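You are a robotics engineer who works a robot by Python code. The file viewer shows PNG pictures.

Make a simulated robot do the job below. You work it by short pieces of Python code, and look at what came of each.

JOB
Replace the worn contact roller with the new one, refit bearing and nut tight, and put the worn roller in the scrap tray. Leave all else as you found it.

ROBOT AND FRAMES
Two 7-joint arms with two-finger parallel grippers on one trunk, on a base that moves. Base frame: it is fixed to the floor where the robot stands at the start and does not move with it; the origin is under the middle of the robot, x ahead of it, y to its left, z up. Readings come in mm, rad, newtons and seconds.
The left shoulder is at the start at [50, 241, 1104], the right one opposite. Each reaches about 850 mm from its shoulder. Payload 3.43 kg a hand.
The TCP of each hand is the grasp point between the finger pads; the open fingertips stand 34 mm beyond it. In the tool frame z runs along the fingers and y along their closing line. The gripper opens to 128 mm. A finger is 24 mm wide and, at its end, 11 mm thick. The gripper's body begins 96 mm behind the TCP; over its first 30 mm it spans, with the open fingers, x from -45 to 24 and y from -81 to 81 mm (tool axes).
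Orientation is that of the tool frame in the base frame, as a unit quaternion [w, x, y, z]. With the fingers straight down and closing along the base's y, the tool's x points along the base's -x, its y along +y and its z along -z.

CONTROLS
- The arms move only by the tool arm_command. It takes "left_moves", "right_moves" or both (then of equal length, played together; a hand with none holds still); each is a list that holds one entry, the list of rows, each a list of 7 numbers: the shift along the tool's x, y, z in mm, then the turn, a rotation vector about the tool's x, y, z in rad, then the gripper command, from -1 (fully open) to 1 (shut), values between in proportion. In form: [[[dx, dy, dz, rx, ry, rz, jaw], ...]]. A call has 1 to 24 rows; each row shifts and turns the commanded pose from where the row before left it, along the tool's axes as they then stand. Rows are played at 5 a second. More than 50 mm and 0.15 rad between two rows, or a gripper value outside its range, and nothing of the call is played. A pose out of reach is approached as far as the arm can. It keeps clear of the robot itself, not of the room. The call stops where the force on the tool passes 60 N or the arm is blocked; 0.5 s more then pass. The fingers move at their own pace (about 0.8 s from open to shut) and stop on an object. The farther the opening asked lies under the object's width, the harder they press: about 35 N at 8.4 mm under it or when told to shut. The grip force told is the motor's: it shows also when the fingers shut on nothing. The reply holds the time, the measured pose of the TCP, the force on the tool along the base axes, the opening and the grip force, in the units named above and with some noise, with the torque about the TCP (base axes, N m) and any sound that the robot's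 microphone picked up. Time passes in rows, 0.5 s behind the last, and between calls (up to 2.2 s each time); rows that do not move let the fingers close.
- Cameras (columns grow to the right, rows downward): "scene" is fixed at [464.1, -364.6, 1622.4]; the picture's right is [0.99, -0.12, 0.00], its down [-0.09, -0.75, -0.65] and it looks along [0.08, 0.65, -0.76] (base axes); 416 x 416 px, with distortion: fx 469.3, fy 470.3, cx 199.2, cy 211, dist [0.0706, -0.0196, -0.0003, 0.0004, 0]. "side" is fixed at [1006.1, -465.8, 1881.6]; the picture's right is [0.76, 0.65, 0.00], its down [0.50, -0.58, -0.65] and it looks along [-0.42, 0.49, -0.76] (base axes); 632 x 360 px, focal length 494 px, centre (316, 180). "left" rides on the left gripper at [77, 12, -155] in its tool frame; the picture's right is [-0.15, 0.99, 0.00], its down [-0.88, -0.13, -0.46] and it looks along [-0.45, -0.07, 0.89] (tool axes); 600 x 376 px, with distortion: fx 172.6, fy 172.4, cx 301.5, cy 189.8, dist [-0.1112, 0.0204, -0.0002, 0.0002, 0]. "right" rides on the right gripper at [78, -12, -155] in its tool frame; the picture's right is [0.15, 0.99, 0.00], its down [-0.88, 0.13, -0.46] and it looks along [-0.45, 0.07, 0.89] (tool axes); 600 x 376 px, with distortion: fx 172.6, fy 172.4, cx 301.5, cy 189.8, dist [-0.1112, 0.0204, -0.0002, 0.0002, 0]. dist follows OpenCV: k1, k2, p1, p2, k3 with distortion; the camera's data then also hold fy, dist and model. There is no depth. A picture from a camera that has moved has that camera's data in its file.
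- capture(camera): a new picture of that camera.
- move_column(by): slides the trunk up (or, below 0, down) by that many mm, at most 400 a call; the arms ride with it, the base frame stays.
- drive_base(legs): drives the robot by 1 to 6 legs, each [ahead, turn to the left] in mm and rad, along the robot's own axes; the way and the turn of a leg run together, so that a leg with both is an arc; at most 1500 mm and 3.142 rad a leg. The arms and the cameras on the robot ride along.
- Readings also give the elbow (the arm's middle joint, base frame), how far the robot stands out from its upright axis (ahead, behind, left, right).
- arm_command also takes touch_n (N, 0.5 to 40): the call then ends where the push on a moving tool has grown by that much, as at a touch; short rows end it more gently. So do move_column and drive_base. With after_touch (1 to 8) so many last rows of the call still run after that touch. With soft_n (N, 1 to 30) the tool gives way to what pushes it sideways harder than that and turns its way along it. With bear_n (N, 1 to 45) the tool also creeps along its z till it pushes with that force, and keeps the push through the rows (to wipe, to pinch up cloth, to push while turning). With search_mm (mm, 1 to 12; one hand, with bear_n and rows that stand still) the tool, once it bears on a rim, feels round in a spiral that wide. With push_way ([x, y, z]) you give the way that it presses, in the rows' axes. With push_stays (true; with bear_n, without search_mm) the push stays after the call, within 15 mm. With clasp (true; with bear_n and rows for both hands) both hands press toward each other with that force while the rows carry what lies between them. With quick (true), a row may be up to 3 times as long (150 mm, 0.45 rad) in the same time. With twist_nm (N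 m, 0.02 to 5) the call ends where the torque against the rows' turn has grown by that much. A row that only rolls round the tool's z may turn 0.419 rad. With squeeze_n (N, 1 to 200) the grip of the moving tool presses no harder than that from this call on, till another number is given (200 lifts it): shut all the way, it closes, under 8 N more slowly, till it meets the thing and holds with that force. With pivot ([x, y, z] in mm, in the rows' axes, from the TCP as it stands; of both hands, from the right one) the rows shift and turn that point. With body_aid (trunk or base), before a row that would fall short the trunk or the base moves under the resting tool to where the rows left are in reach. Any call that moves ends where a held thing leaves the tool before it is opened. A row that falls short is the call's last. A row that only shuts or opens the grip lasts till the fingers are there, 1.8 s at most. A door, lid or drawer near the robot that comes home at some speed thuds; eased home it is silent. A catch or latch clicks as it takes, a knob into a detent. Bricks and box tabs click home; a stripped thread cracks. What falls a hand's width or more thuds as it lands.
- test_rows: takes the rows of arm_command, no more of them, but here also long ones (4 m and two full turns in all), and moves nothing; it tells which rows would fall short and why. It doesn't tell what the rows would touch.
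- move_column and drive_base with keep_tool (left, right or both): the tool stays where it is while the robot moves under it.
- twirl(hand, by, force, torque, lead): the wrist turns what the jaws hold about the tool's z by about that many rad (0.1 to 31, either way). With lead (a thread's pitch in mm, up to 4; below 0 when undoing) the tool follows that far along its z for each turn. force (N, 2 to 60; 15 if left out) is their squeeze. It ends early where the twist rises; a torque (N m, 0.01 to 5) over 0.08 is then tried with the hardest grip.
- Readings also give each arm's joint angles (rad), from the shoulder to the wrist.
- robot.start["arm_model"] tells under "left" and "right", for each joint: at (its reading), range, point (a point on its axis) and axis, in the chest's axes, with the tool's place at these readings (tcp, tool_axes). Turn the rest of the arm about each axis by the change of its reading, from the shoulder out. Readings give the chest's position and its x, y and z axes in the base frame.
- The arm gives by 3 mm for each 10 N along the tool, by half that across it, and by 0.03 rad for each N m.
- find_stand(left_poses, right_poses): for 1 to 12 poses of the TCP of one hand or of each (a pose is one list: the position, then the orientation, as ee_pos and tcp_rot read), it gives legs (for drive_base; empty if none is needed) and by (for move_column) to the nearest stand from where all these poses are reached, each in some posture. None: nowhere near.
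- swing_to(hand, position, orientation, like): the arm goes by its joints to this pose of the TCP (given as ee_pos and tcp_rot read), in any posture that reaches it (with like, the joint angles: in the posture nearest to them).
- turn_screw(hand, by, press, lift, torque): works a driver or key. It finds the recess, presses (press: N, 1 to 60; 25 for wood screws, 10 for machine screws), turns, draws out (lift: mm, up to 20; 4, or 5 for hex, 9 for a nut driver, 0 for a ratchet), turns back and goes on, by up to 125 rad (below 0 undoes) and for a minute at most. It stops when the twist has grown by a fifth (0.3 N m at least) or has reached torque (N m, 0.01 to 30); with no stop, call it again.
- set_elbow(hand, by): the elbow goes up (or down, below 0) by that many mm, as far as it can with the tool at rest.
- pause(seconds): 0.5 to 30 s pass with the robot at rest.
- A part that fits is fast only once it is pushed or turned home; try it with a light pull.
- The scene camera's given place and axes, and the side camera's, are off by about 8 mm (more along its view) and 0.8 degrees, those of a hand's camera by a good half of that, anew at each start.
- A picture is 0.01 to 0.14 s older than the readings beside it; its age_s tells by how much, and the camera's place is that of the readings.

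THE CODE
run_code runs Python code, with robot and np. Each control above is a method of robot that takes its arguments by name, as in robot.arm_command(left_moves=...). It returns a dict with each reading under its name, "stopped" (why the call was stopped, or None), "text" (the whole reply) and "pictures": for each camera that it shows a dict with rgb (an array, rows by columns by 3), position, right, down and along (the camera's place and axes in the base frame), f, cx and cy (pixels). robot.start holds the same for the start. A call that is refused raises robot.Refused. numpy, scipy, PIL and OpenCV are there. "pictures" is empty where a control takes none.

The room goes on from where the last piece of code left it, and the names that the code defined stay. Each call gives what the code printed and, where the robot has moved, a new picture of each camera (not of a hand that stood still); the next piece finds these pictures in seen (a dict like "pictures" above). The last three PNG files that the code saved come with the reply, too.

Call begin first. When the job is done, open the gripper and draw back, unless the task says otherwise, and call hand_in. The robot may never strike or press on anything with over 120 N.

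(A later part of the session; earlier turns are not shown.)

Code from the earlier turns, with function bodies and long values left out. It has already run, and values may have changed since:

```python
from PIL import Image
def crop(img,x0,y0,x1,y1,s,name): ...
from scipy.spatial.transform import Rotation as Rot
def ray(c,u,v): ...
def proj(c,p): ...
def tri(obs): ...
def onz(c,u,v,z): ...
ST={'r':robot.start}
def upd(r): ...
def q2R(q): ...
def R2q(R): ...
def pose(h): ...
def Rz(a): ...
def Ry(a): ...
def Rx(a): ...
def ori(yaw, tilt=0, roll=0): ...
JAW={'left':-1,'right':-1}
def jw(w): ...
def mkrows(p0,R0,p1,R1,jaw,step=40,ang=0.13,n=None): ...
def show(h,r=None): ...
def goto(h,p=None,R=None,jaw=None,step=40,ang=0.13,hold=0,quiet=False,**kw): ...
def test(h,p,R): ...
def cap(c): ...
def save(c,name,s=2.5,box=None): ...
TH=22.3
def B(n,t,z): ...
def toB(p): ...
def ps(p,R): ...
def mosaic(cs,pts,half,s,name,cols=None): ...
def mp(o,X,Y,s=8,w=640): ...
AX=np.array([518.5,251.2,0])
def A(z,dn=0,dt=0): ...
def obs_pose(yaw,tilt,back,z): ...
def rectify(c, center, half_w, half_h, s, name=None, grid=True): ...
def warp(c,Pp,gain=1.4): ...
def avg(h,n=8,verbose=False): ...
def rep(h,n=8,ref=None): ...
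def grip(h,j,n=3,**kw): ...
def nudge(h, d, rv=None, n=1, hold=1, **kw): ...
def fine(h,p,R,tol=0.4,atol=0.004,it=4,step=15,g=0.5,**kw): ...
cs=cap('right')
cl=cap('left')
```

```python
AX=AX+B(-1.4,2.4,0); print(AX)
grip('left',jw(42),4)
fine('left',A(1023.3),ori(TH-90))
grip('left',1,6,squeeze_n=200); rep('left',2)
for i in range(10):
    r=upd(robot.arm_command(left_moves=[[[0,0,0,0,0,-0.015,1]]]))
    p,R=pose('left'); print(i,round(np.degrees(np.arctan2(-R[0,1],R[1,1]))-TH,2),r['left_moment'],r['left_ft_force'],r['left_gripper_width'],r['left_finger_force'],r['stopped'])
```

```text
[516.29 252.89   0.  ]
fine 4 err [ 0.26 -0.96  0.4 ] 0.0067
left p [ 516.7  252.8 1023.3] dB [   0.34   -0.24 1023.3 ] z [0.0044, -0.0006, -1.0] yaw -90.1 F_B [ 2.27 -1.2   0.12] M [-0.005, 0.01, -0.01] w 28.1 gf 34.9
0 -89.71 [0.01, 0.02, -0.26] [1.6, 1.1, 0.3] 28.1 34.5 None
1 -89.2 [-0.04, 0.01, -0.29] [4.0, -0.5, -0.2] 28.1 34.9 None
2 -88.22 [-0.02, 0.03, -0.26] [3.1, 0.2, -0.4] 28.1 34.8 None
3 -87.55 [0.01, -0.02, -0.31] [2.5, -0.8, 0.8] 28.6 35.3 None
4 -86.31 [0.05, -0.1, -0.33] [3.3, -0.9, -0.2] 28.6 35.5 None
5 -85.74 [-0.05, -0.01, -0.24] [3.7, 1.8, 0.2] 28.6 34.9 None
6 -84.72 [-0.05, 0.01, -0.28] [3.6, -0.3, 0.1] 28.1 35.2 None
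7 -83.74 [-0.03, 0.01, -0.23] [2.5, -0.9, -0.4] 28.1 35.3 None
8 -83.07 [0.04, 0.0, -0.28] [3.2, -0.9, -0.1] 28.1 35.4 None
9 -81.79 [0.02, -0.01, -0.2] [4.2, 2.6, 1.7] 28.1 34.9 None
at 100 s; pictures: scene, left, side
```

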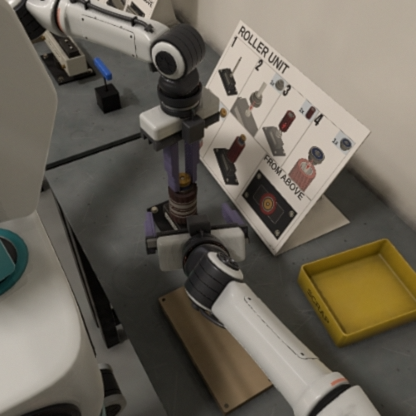

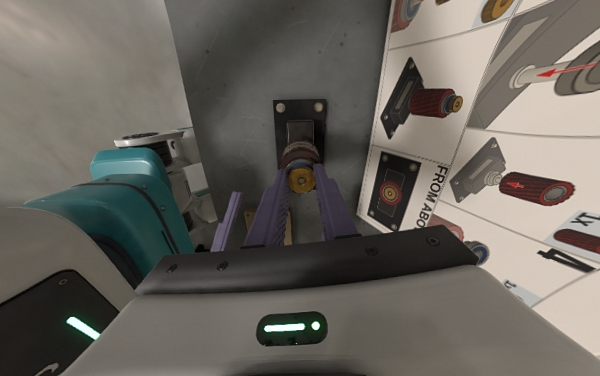

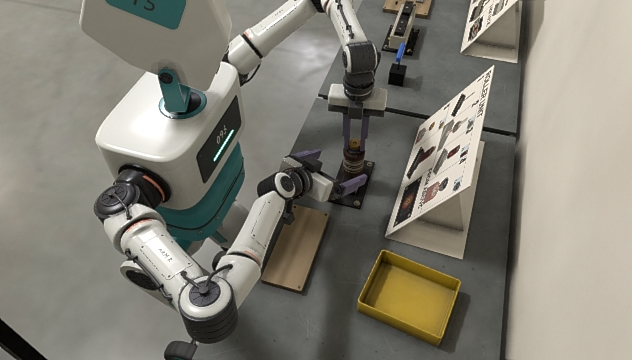

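```python
AX=AX+B(0.3,-0.3,0)
def yaw(h='left'):
    p,R=pose(h); return round(float(np.degrees(np.arctan2(-R[0,1],R[1,1]))-TH+180)%360-180,1)
for i in range(12):
    r=upd(robot.arm_command(left_moves=[[[0,0,0,0,0,-0.12,1]]]))
    print(i,yaw(),toB(pose('left')[0]-AX),r['left_moment'],r['left_ft_force'],r['left_gripper_width'],r['stopped'])
```

```text
0 -75.2 [  -0.2     0.27 1023.1 ] [-0.01, -0.02, -0.27] [3.1, 2.7, 0.7] 28.1 None
1 -68.1 [  -0.24    0.18 1023.1 ] [0.0, 0.0, -0.24] [3.1, 2.7, 1.3] 28.0 None
2 -60.8 [  -0.24    0.18 1023.2 ] [0.01, 0.05, -0.15] [2.7, 1.5, 0.4] 28.0 None
3 -54.0 [  -0.33    0.22 1023.2 ] [0.01, 0.06, -0.11] [2.8, -0.2, 0.3] 28.0 None
4 -47.0 [  -0.37    0.12 1023.2 ] [-0.02, 0.04, -0.03] [3.2, -0.8, 0.9] 28.0 None
5 -40.1 [  -0.37    0.12 1023.2 ] [0.04, 0.01, -0.04] [3.9, -0.9, 0.1] 28.0 None
6 -33.5 [  -0.4     0.03 1023.3 ] [0.06, 0.01, -0.01] [3.1, 0.0, 0.2] 28.0 None
7 -26.4 [  -0.53   -0.02 1023.3 ] [0.0, 0.04, -0.03] [3.3, -1.1, 0.8] 28.0 None
8 -19.7 [  -0.53   -0.02 1023.3 ] [-0.02, 0.02, 0.01] [4.1, -0.9, 0.0] 28.0 None
9 -12.5 [  -0.57   -0.12 1023.3 ] [0.04, -0.01, -0.03] [2.7, -0.4, -0.1] 28.0 None
10 -5.9 [  -0.61   -0.21 1023.4 ] [0.01, 0.05, -0.03] [3.0, -1.1, 0.5] 28.0 None
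11 1.2 [  -0.52   -0.25 1023.4 ] [-0.01, 0.06, -0.08] [3.3, 0.2, -0.6] 28.0 None
at 106 s; pictures: scene, left, side
```

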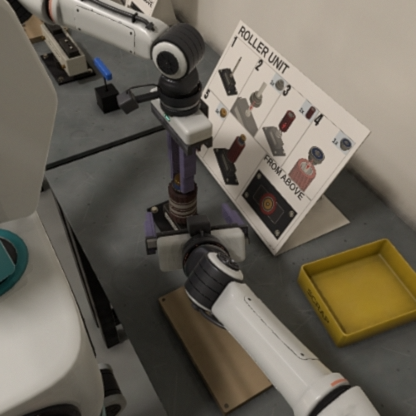

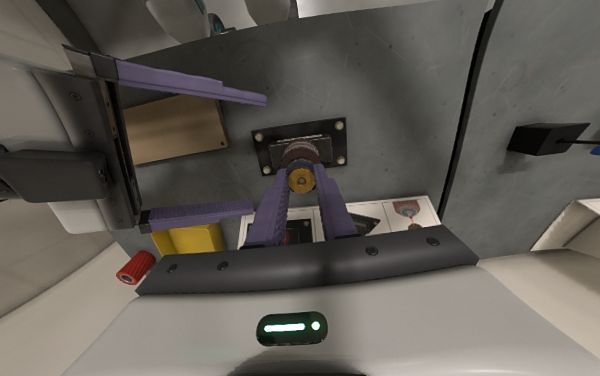

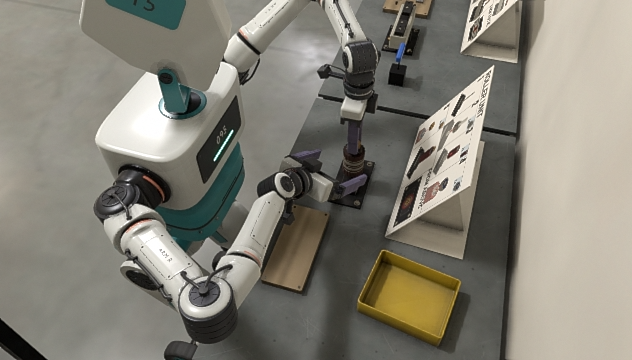

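```python
nudge('left',[0.8,0,0])
r=upd(robot.twirl(hand='left',by=-12.57,force=15,lead=-1.25))
print(r['text'])
print(yaw(),toB(pose('left')[0]-AX))
cs=cap('right'); rectify(cs,A(1000),70,60,7,'a.png');
cl=cap('left'); save(cl,'b.png',7,(230,120,370,240))
```

```text
clock: 162.3
left_ee_pos: [519.1, 253.3, 1027.4]
left_tcp_rot: [-0.002, -0.208, 0.978, 0.004]
left_ft_force: [0.5, 0.2, -0.4]
left_mean force: [-0.17, -0.04, -0.16]
left_moment: [0.01, 0.0, -0.02]
left_gripper_width: 44.8
left_finger_force: 0.0
left_joint angles: [-0.721, 2.508, 1.009, 1.834, 2.21, -1.447, 0.991]
left_elbow: [260.2, 398.9, 1289.6]
right_ee_pos: [521.5, 165.6, 984.4]
right_tcp_rot: [-0.346, 0.625, -0.599, -0.362]
right_ft_force: [-0.1, 0.2, 0.1]
right_mean force: [0.14, -0.14, 0.17]
right_moment: [0.0, 0.02, -0.01]
right_gripper_width: 127.9
right_finger_force: 0.1
right_joint angles: [1.751, 0.579, -1.749, 2.244, -2.264, 0.538, -2.234]
right_elbow: [646.5, -312.7, 1149.3]
trunk travel left (down, up): [-274.0, 127.0]
robot x, y, heading: [202.3, -67.1, 0.39]
stands out: [466.0, 280.0, 482.0, 456.0]
chest position: [203.2, -67.8, 1103.3]
chest axes: [[0.925, 0.38, 0.0], [-0.38, 0.925, 0.0], [0.0, 0.0, 1.0]]
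fingers rolled: -12.566
strokes: 6
1.7 [   2.45   -0.38 1027.4 ]
at 162 s; pictures: scene, left, side, a.png, b.png
```

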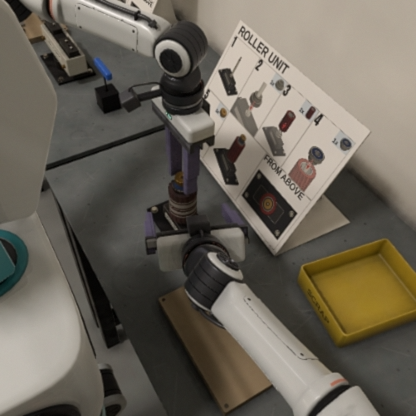

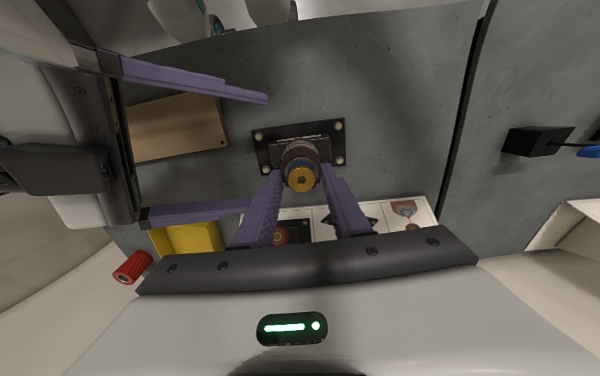

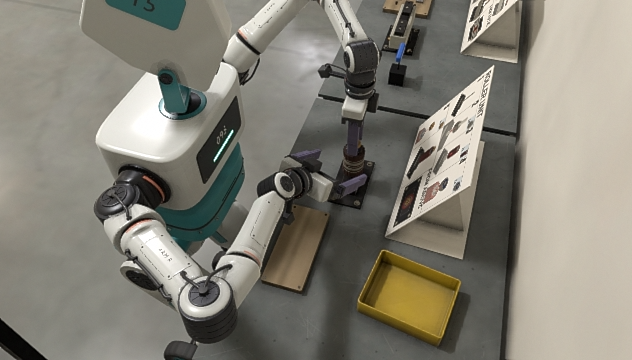

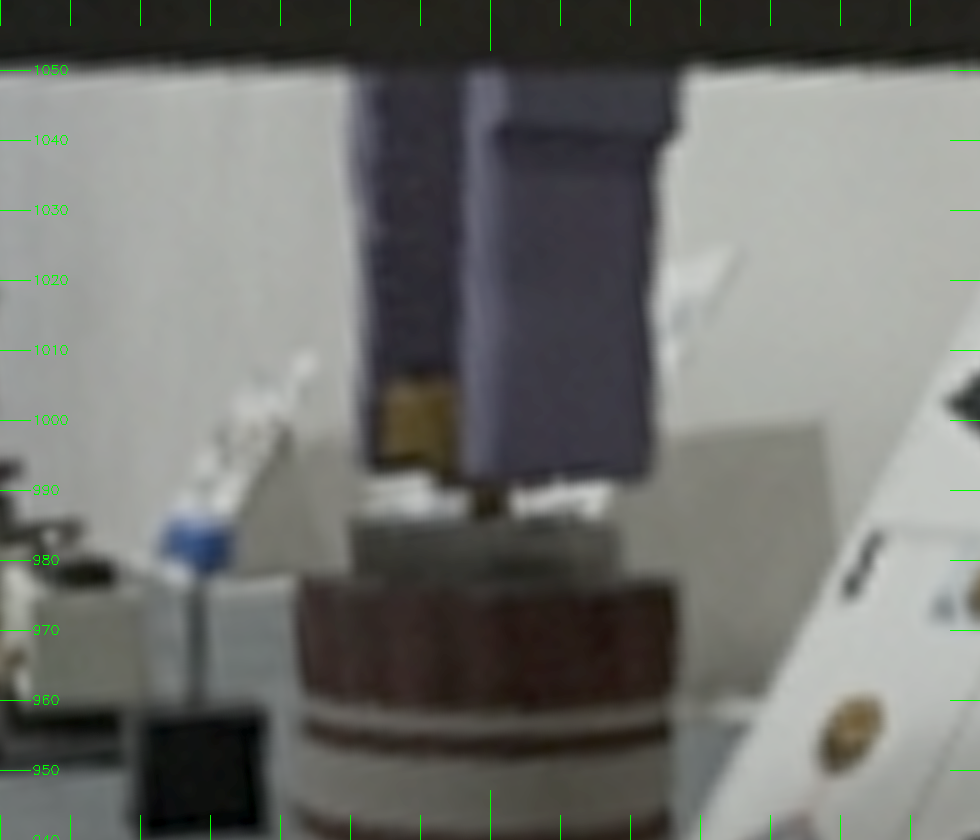

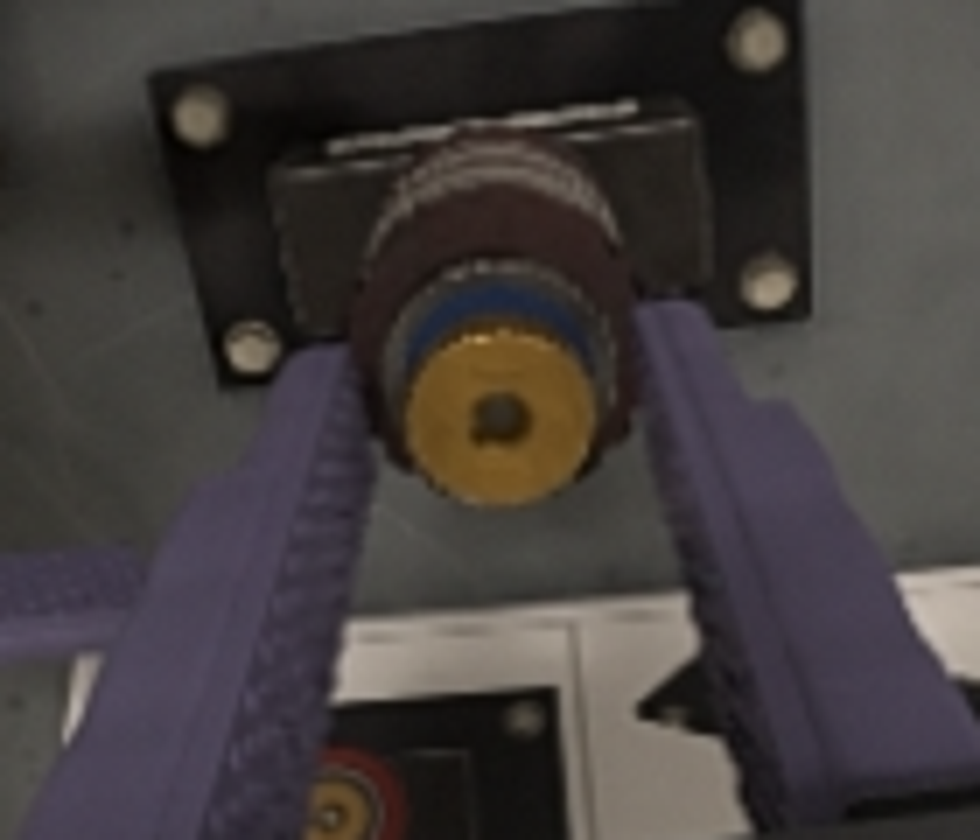

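```python
JAW['left']=jw(45)
fine('left',A(1027.5),ori(TH-105))
cs=cap('right'); o1=rectify(cs,A(1005),40,35,9)
fine('left',A(1027.5),ori(TH))
r=upd(robot.twirl(hand='left',by=-18.85,force=15,lead=-1.8))
print(r['text'].split('chest axes')[1], r['stopped'],r['left_gripper_width'])
print(yaw(),toB(pose('left')[0]-AX))
z=pose('left')[0][2]
if r['left_gripper_width']>35:
    fine('left',A(z),ori(TH-105))
cs=cap('right'); o2=rectify(cs,A(1005),40,35,9)
Image.fromarray(np.hstack([o1,o2])).save('a.png')
```

```text
fine 4 err [ 0.31 -1.13  0.2 ] 0.0065
fine 4 err [-0.63  0.01  0.6 ] 0.0066
: [[0.925, 0.38, 0.0], [-0.38, 0.925, 0.0], [0.0, 0.0, 1.0]]
fingers rolled: -13.998
strokes: 7 None 44.0
21.5 [  -0.19   -0.49 1031.9 ]
fine 4 err [-0.89 -0.1  -0.3 ] 0.0024
at 256 s; pictures: scene, left, side, a.png
```

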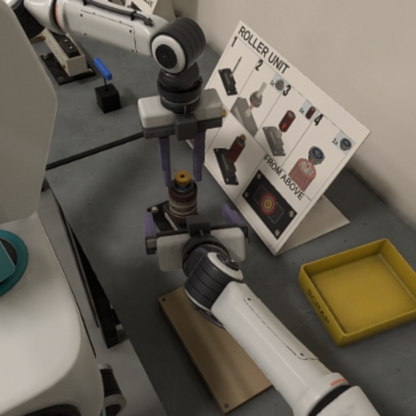

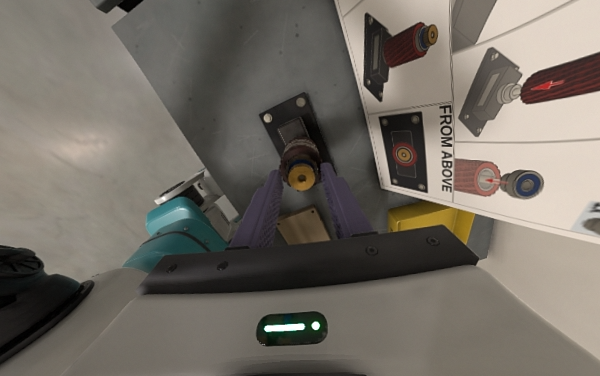

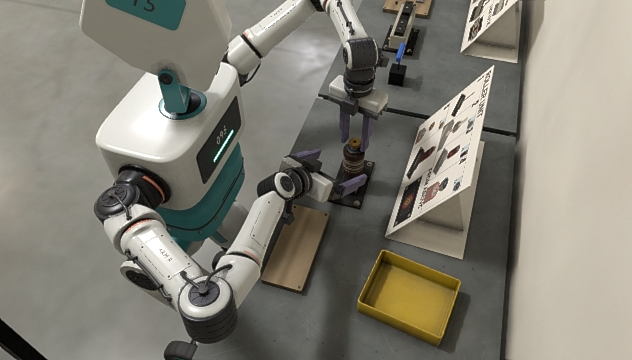

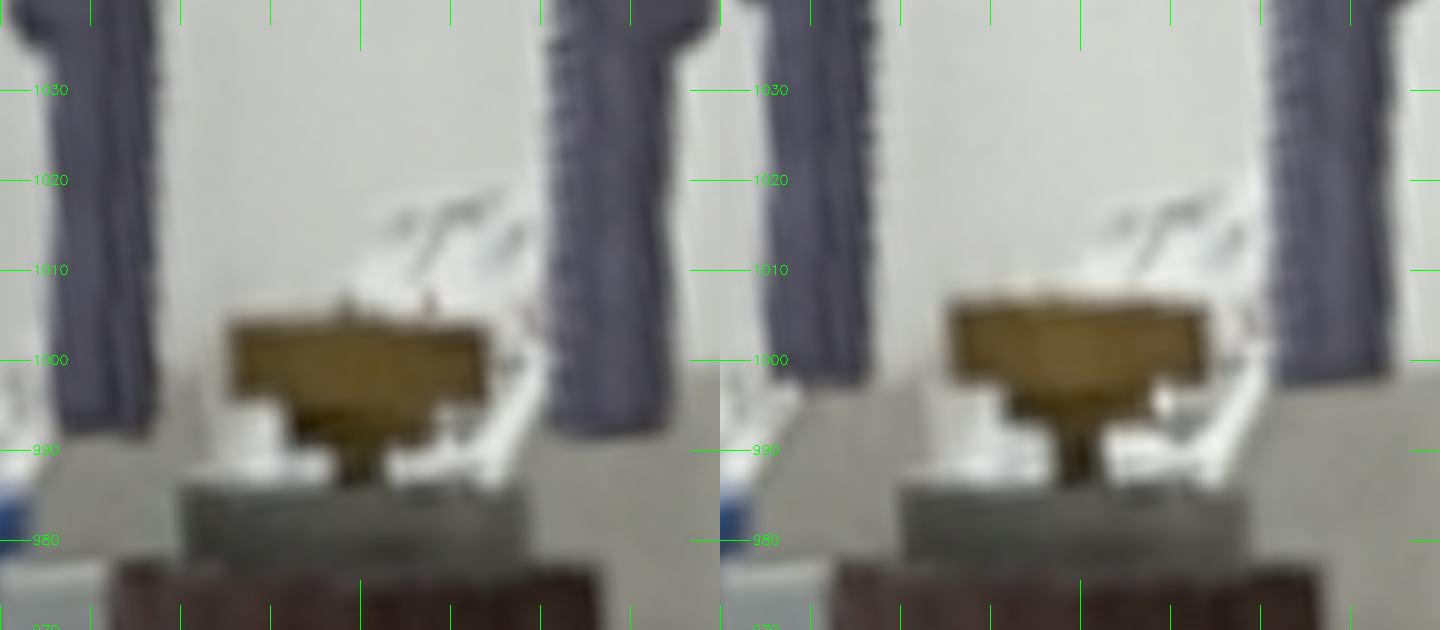

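```python
JAW['left']=jw(45)
fine('left',A(1028.5),ori(TH),it=2)
outs=[]
for k in range(2):
    r=upd(robot.twirl(hand='left',by=-18.85,force=15,lead=-1.0))
    print(r['text'].split('chest axes')[1].split('\n',1)[1], r['stopped'],r['left_gripper_width'],r['left_finger_force'])
    print(yaw(),toB(pose('left')[0]-AX))
    cs=cap('right'); outs.append(rectify(cs,A(1005),40,35,9))
    if r['left_gripper_width']<35: break
    if k==0: fine('left',A(pose('left')[0][2]),ori(TH),it=2)
Image.fromarray(np.hstack(outs)).save('a.png')
```

```text
fine 2 err [0.56 0.28 0.1 ] 0.0052
fingers rolled: -14.312
strokes: 6 None 44.1 0.1
98.6 [   0.87   -1.36 1031.9 ]
fine 2 err [1.51 0.22 0.2 ] 0.0029
fingers rolled: -14.329
strokes: 6 None 44.1 0.1
98.6 [   1.45   -0.19 1032.9 ]
at 399 s; pictures: scene, left, side, a.png
```

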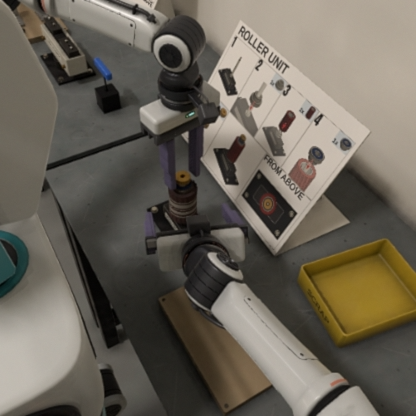

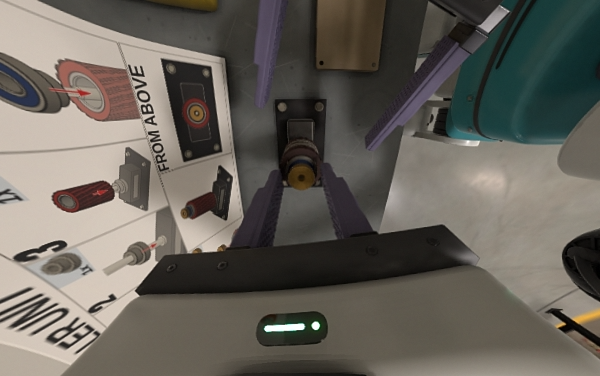

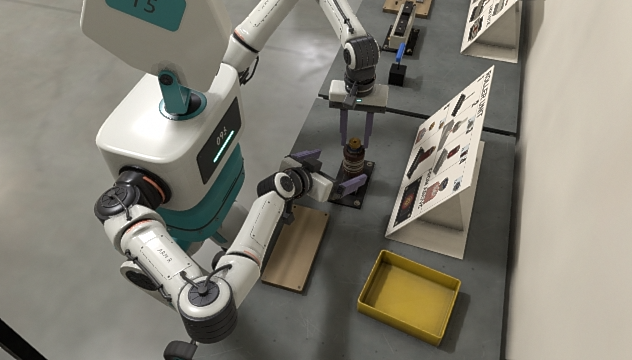

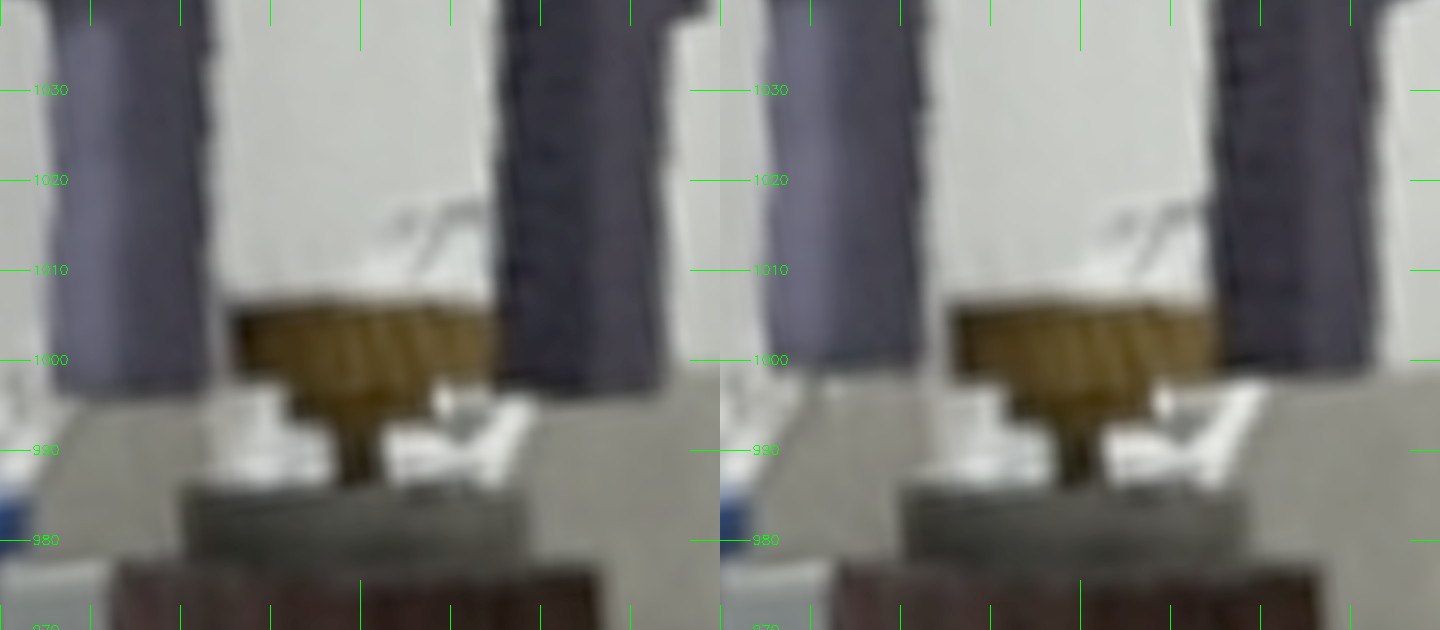

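```python
JAW['left']=jw(45)
fine('left',A(1028.5),ori(TH),it=3)
grip('left',1,6,squeeze_n=20); rep('left',2)
for i in range(6):
    r=nudge('left',[0,0,1.5],hold=2); print(toB(pose('left')[0]-AX),r.get('left_mean force'),r['left_gripper_width'])
    if r['left_mean force'][2]<-6: break
cs=cap('right'); rectify(cs,A(1005),40,35,9,'a.png');
```

```text
fine 3 err [-2.4  1.5  0.7] 0.005
left p [ 513.9  253.1 1029.2] dB [  -2.43    1.4  1029.2 ] z [0.0, 0.0, -1.0] yaw -0.3 F_B [-0.17 -0.25  0.  ] M [-0.005, 0.0, 0.01] w 28.4 gf 20.9
[  -0.3    -0.23 1031.3 ] [-0.41, -0.07, -2.82] 28.4
[  -0.55    0.2  1032.4 ] [0.28, -0.12, -0.25] 28.4
[  -0.91   -0.41 1034.4 ] [0.1, 0.05, -0.92] 28.4
[   0.13   -0.51 1035.6 ] [-0.02, 0.51, -0.6] 28.4
[  -0.74    0.27 1035.9 ] [0.18, -0.19, -0.56] 28.4
[  -0.55    0.74 1037.2 ] [-0.07, -0.28, -0.61] 28.4
at 414 s; pictures: scene, left, side, a.png
```

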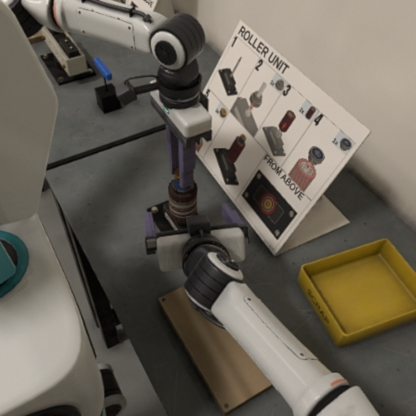

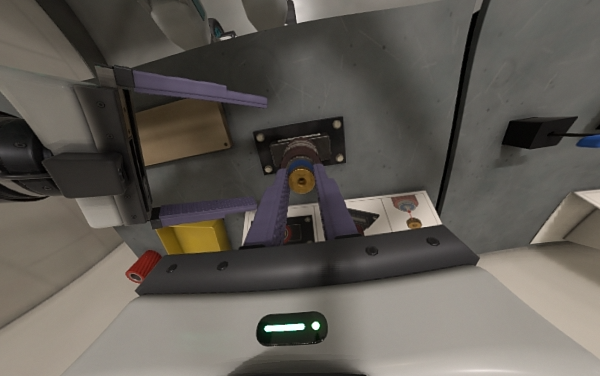

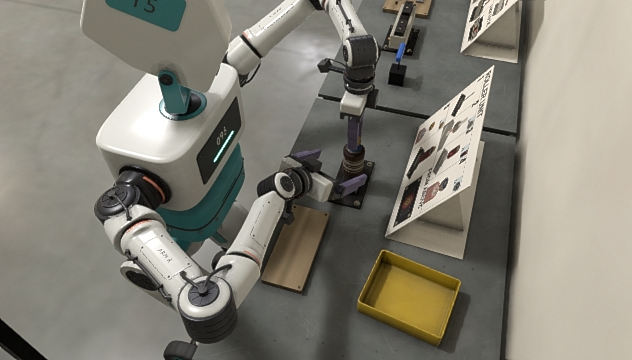

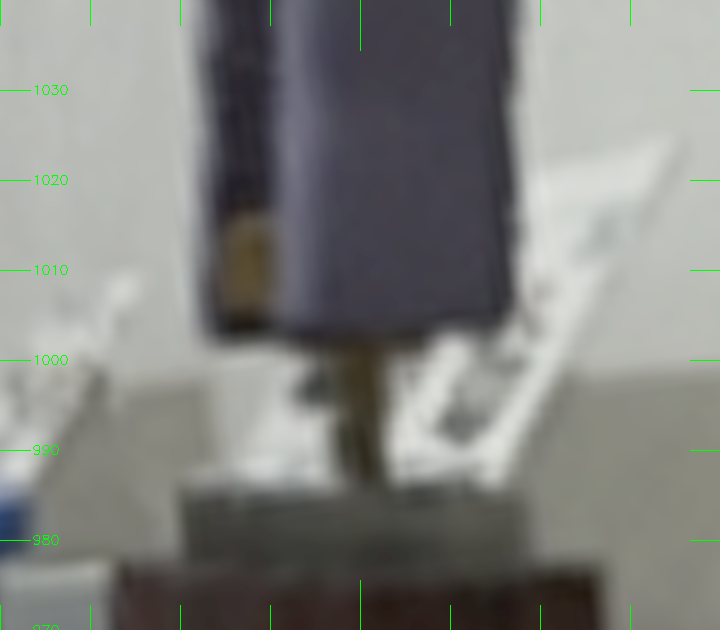

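```python
nudge('left',[0,0,14],n=7,hold=2); rep('left',2)
cs=cap('right'); o1=rectify(cs,A(1010),40,35,9)
cl=cap('left'); save(cl,'b.png',10,(260,140,350,220))
goto('left',A(1056),ori(TH-105),hold=2)
cs=cap('right'); o2=rectify(cs,A(1010),40,35,9)
Image.fromarray(np.hstack([o1,o2])).save('a.png')
```

```text
STOP stopped in row 8 (left hand): the held thing left the tool; the commanded pose is now the measured one
left p [ 515.55  253.2  1050.2 ] dB [  -0.87    0.87 1050.2 ] z [0.002, 0.0004, -1.0] yaw -0.3 F_B [0.11 0.24 0.01] M [0.015, -0.025, 0.025] w 0.0 gf 0.0
left pos [ 517.1  252.  1055.3] z [-0.006, -0.0, -1.0] y [0.992, 0.13, -0.006] F [ 0.4 -1.   0.5] M [-0.02 -0.03 -0.01] w 0.0 gf 0.0 stop None
at 420 s; pictures: scene, left, side, b.png, a.png
```

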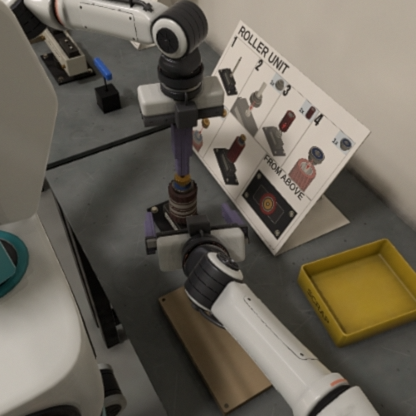

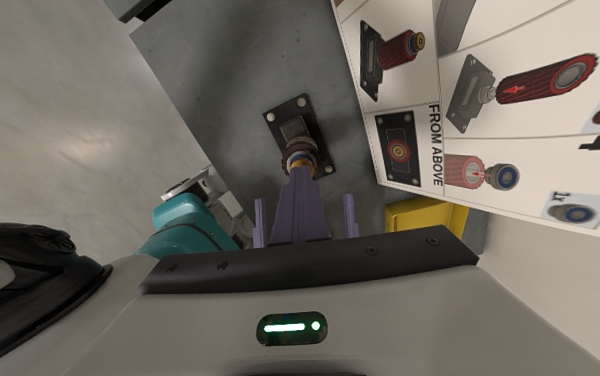

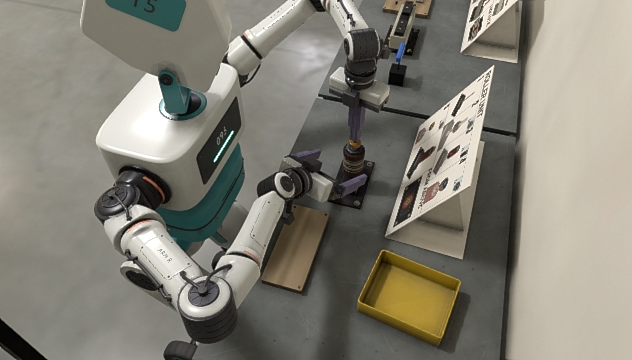

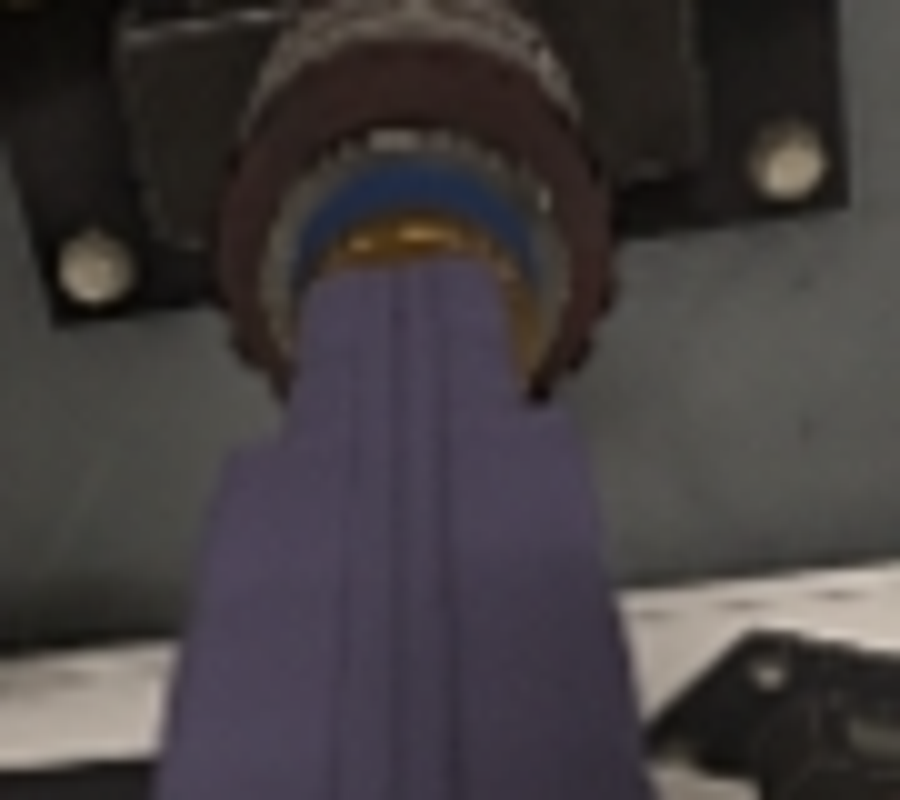

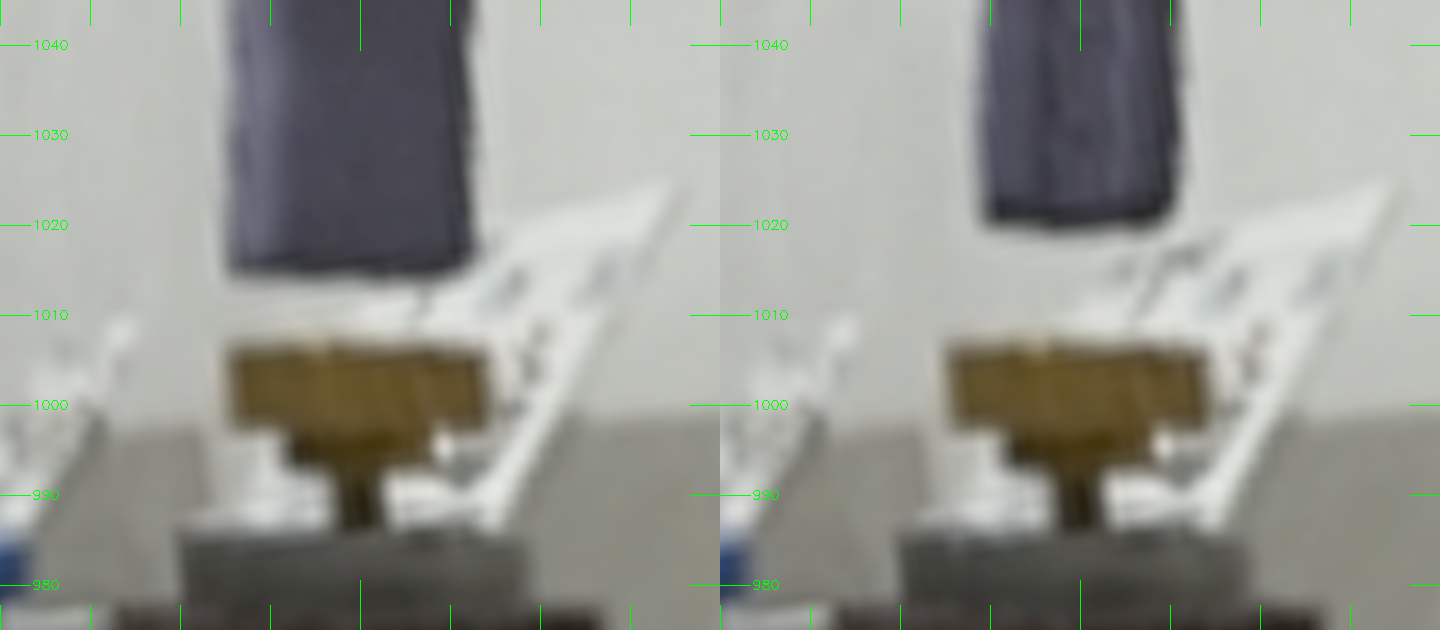

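```python
grip('left',jw(45),5)
fine('left',A(1026),ori(TH-105),it=4,g=0.4,step=8)
grip('left',1,6,squeeze_n=200); rep('left',2)
outs=[rectify(cap('right'),A(1010),30,30,6)]
for i in range(11):
    r=nudge('left',[0,0,1.5],hold=2); print(toB(pose('left')[0]-AX),r.get('left_mean force'),r['left_moment'],r['left_gripper_width'],r['left_finger_force'])
    outs.append(rectify(cap('right'),A(1010),30,30,6))
    if r['stopped'] or r['left_mean force'][2]<-5: break
def grid(outs,cols,name):
    outs=list(outs)
    while len(outs)%cols: outs.append(np.zeros_like(outs[0]))
    Image.fromarray(np.vstack([np.hstack(outs[i:i+cols]) for i in range(0,len(outs),cols)])).save(name)
grid(outs,4,'a.png')
```

```text
fine 4 err [ 0.63 -0.07 -1.  ] 0.0025
left p [ 518.   253.4 1027.4] dB [   1.47    0.13 1027.4 ] z [0.0002, -0.0028, -1.0] yaw -105.1 F_B [ 2.32 -0.78  0.13] M [0.005, -0.06, -0.005] w 28.3 gf 34.8
[   1.47    0.13 1027.4 ] [3.09, -0.4, -1.65] [0.01, -0.1, 0.02] 28.3 35.3
[   0.24   -0.24 1028.1 ] [2.63, -0.69, -3.4] [-0.01, -0.04, 0.02] 28.3 34.9
[  -0.63    0.01 1030.1 ] [0.51, -0.47, -0.79] [0.03, -0.01, 0.01] 28.3 35.3
[   0.25    0.3  1032.  ] [0.08, -0.1, -0.49] [0.01, -0.01, -0.01] 28.3 35.1
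[  -0.16   -0.18 1032.6 ] [-0.11, -0.02, -0.92] [0.0, -0.02, 0.0] 28.3 35.0
[   1.23   -0.21 1035.3 ] [-0.12, 0.07, -0.61] [0.02, 0.0, -0.01] 28.3 35.4
[   0.73    0.43 1035.9 ] [-0.23, 0.4, -0.43] [0.0, -0.02, 0.01] 28.3 35.1
[  -0.2     0.27 1038.1 ] [-0.2, -0.08, -0.66] [-0.04, 0.01, 0.03] 28.3 35.1
[   0.63   -0.61 1039.1 ] [-0.37, -0.39, -0.55] [-0.02, -0.01, 0.0] 28.3 34.8
[   0.48   -0.44 1039.9 ] [0.2, 0.17, -0.09] [0.01, 0.01, -0.04] 28.3 35.3
[   0.93   -0.41 1041.1 ] [0.14, -0.19, -0.41] [0.01, 0.0, 0.03] 28.3 34.8
at 439 s; pictures: scene, left, side, a.png
```

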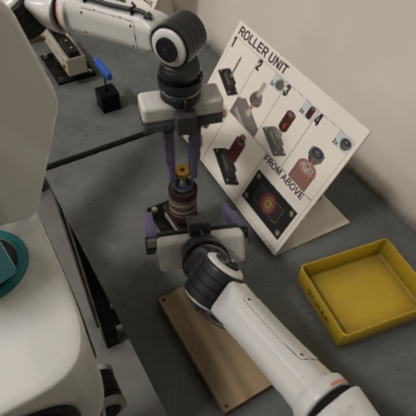

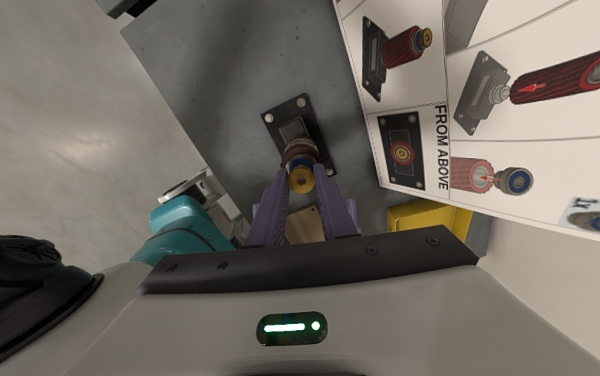

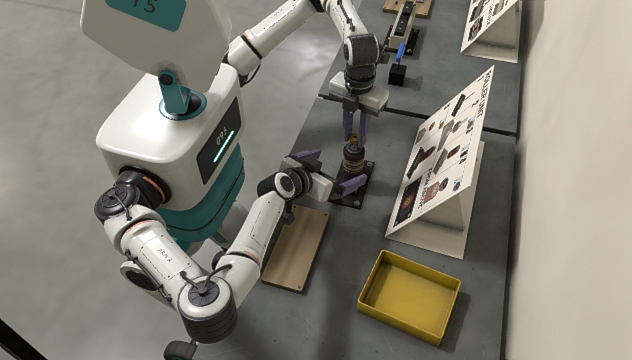

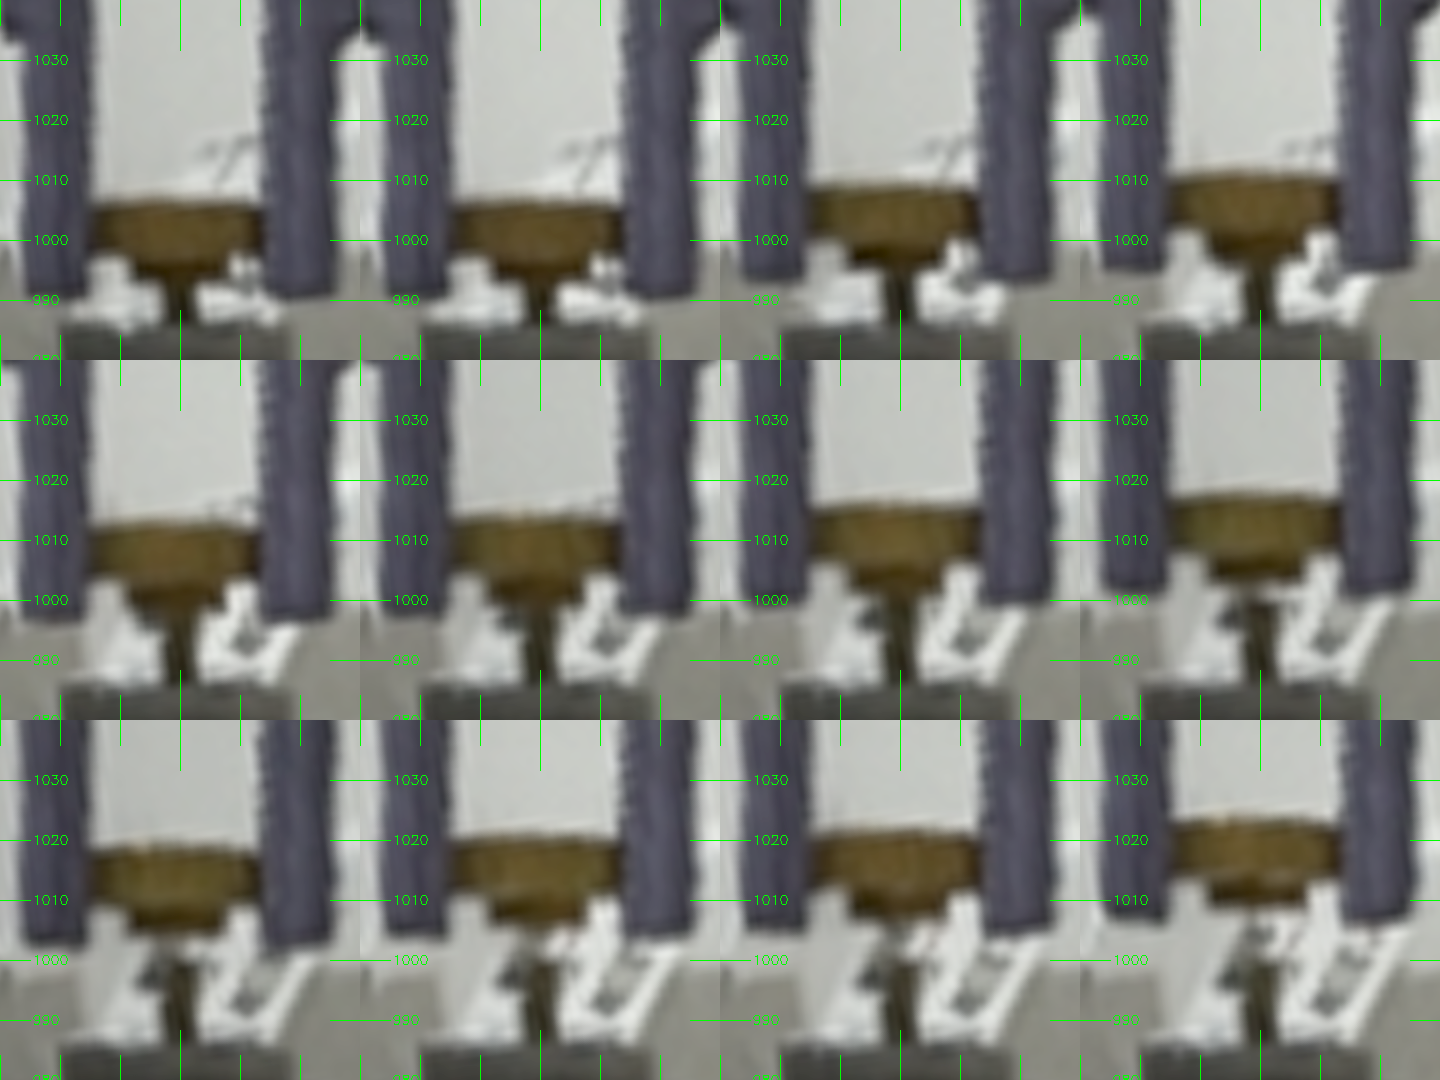

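```python
def campose(c):
    return np.array(c['position']),np.array([c['right'],c['down'],c['along']]).T
data=[]
for i in range(10):
    r=upd(robot.arm_command(left_moves=[[[0,0,-4,0,0,0,1],[0,0,0,0,0,0,1],[0,0,0,0,0,0,1]]]))
    c=cap('left'); p,R=pose('left'); cp,cR_=campose(c)
    data.append((p,R,cp,cR_))
    print(p+[0,0,-4*i],cp+[0,0,-4*i],np.round(c['along'],4).tolist(),np.round(R[:,2],4).tolist(),r['left_gripper_width'],r['stopped'])
save(c,'b.png',10,(260,140,350,220))
```

```text
[ 516.4  253.4 1046.4] [ 518.   331.9 1202.7] [-0.0091, -0.4571, -0.8894] [-0.0013, -0.0015, -1.0] 28.3 None
[ 516.8  252.7 1045.9] [ 519.   331.1 1203.7] [-0.0096, -0.4564, -0.8897] [-0.0013, -0.0015, -1.0] 28.3 None
[ 516.6  253.2 1045.7] [ 519.3  331.  1201. ] [-0.0107, -0.4568, -0.8895] [-0.0028, -0.0002, -1.0] 28.3 None
[ 516.7  252.3 1045.7] [ 518.9  331.1 1202. ] [-0.0094, -0.4579, -0.889] [-0.0013, -0.0015, -1.0] 28.3 None
[ 516.7  252.6 1045.9] [ 518.8  330.9 1201.6] [-0.0089, -0.4565, -0.8897] [-0.0013, -0.0015, -1.0] 28.3 None
[ 516.8  252.5 1045. ] [ 518.8  330.6 1202.6] [-0.0101, -0.4556, -0.8902] [-0.0013, -0.0015, -1.0] 28.3 None
[ 516.2  252.4 1044.7] [ 518.4  330.5 1200.9] [-0.0093, -0.4572, -0.8894] [-0.0028, -0.0002, -1.0] 28.3 None
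[ 516.9  252.1 1046. ] [ 519.1  331.3 1201.4] [-0.0098, -0.4554, -0.8902] [-0.0028, -0.0002, -1.0] 28.3 None
[ 516.3  252.  1046.2] [ 518.9  330.2 1202.2] [-0.008, -0.4571, -0.8894] [-0.0013, -0.0015, -1.0] 28.3 None
[ 516.   252.7 1045.6] [ 518.1  330.7 1200.9] [-0.0088, -0.4561, -0.8899] [-0.0013, -0.0015, -1.0] 28.3 None
at 446 s; pictures: scene, left, side, b.png
```

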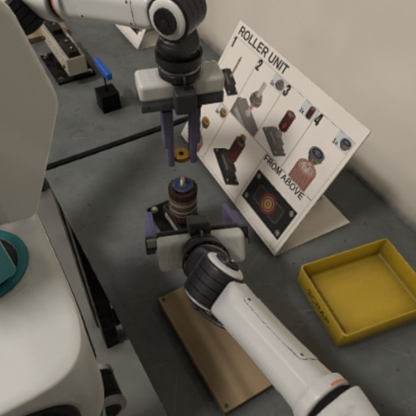

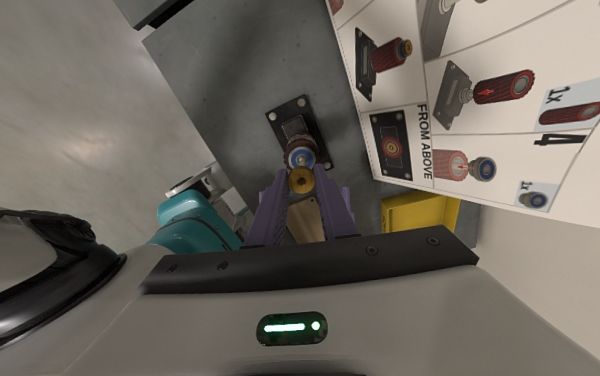

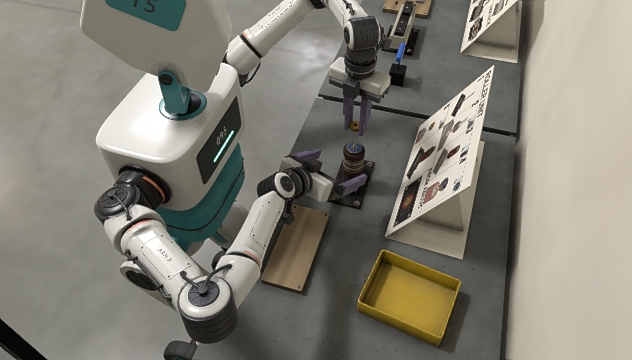

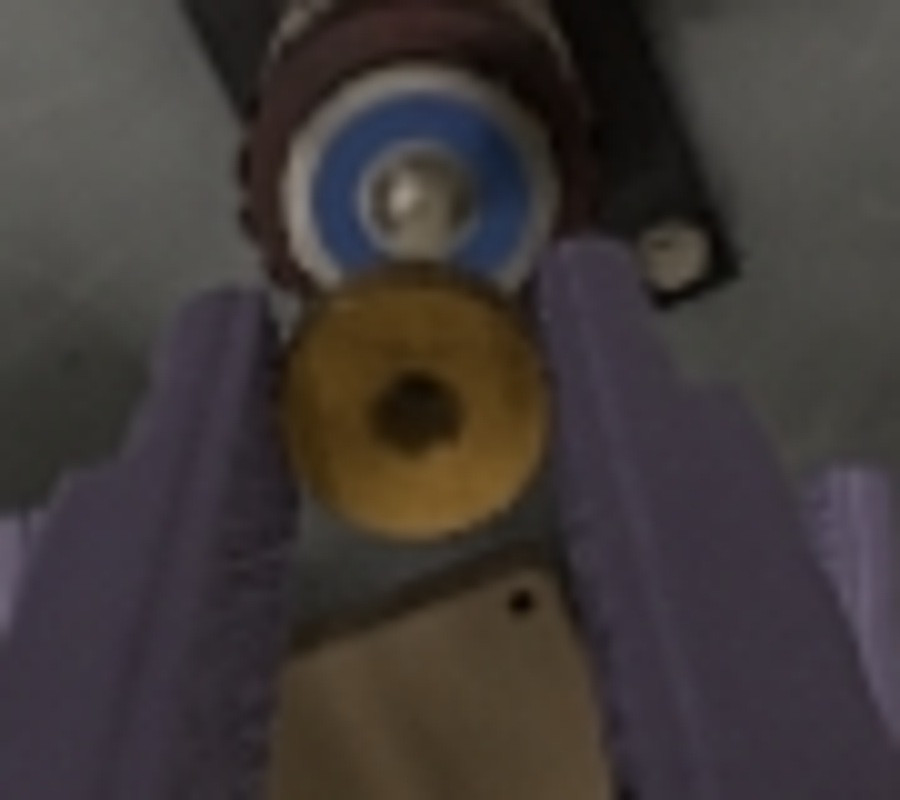

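```python
CMD={}
CMD['left']=(np.mean([d[0]+[0,0,4*(9-i)] for i,d in enumerate(data)],0),Rot.from_matrix(np.array([d[1] for d in data])).mean().as_matrix())
CMD['right']=pose('right')
def mv(h,p=None,R=None,jaw=None,step=40,ang=0.13,hold=1,quiet=False,n=None,**kw):
    p0,R0=CMD[h]
    p=p0 if p is None else np.array(p,float); R=R0 if R is None else R
    if jaw is not None: JAW[h]=jaw
    rows=mkrows(p0,R0,p,R,JAW[h],step,ang,n)+[[0,0,0,0,0,0,JAW[h]]]*hold
    for i in range(0,len(rows),24):
        r=upd(robot.arm_command(**{h+'_moves':[rows[i:i+24]]},**kw))
        if r['stopped']: break
    q,Q=pose(h)
    if r['stopped']: CMD[h]=(q,Q); print('STOP',r['stopped'])
    else: CMD[h]=(p,R)
    err=q-p; a=np.linalg.norm(Rot.from_matrix(Q@R.T).as_rotvec())
    if not r['stopped'] and (np.linalg.norm(err)>6 or a>0.03): print('LARGE ERR',err,a); print(r['text'].split('chest axes')[1])
    if not quiet: print(h,'B',toB(q),'err',toB(err),round(a,4),'F',np.round(toB(np.array(r.get(h+'_mean force',r[h+'_ft_force']))),1),'w',r[h+'_gripper_width'],'gf',r[h+'_finger_force'])
    if 'sound' in r['text'].lower() or 'heard' in r['text'].lower(): print([l for l in r['text'].split('\n') if 'sound' in l.lower() or 'heard' in l.lower()])
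    return r
def sync(h,n=8,dz=3):
    p0,R0=CMD[h]; es=[];rs=[]
    for i in range(n):
        mv(h,p0+[0,0,dz*((i+1)%2)],hold=2,quiet=True); q,Q=pose(h); es.append(q-CMD[h][0]); rs.append(Q)
    e=np.mean(es,0); Rm=Rot.from_matrix(np.array(rs)).mean().as_matrix()
    print('sync',toB(e),'sd',np.std(es,0),'rot',Rot.from_matrix(Rm@R0.T).as_rotvec()*1000)
    CMD[h]=(CMD[h][0]+e,Rm)
mv('right',*obs_pose(TH+70,60,160,1060))
mv('right',B(500,-450,1130),ori(TH))
mv('left',A(1090),ori(TH))
mv('left',B(540,-110,1060),ori(TH),hold=2)
c2=cap('left'); save(c2,'a.png')
```

```text
right B [ 521.   -111.65 1060.  ] err [1.78 0.94 0.  ] 0.0037 F [-0.2 -0.9  0.2] w 127.9 gf 0.0
right B [ 499.38 -448.97 1132.2 ] err [-0.62  1.03  2.2 ] 0.0046 F [ 0.3 -0.   0.7] w 127.9 gf 0.0
left B [ 574.79   38.47 1091.2 ] err [0.85 0.71 1.2 ] 0.0043 F [-1.2  0.6 -0.3] w 28.3 gf 35.2
LARGE ERR [-16.75 100.47  20.4 ] 0.01258514448445273
: [[0.925, 0.38, 0.0003], [-0.38, 0.925, 0.0002], [-0.0002, -0.0003, 1.0]]
left B [ 562.62  -10.69 1080.4 ] err [22.62 99.31 20.4 ] 0.0126 F [-0.9  0.4 -0.2] w 28.3 gf 35.1
at 455 s; pictures: scene, right, left, side, a.png
```

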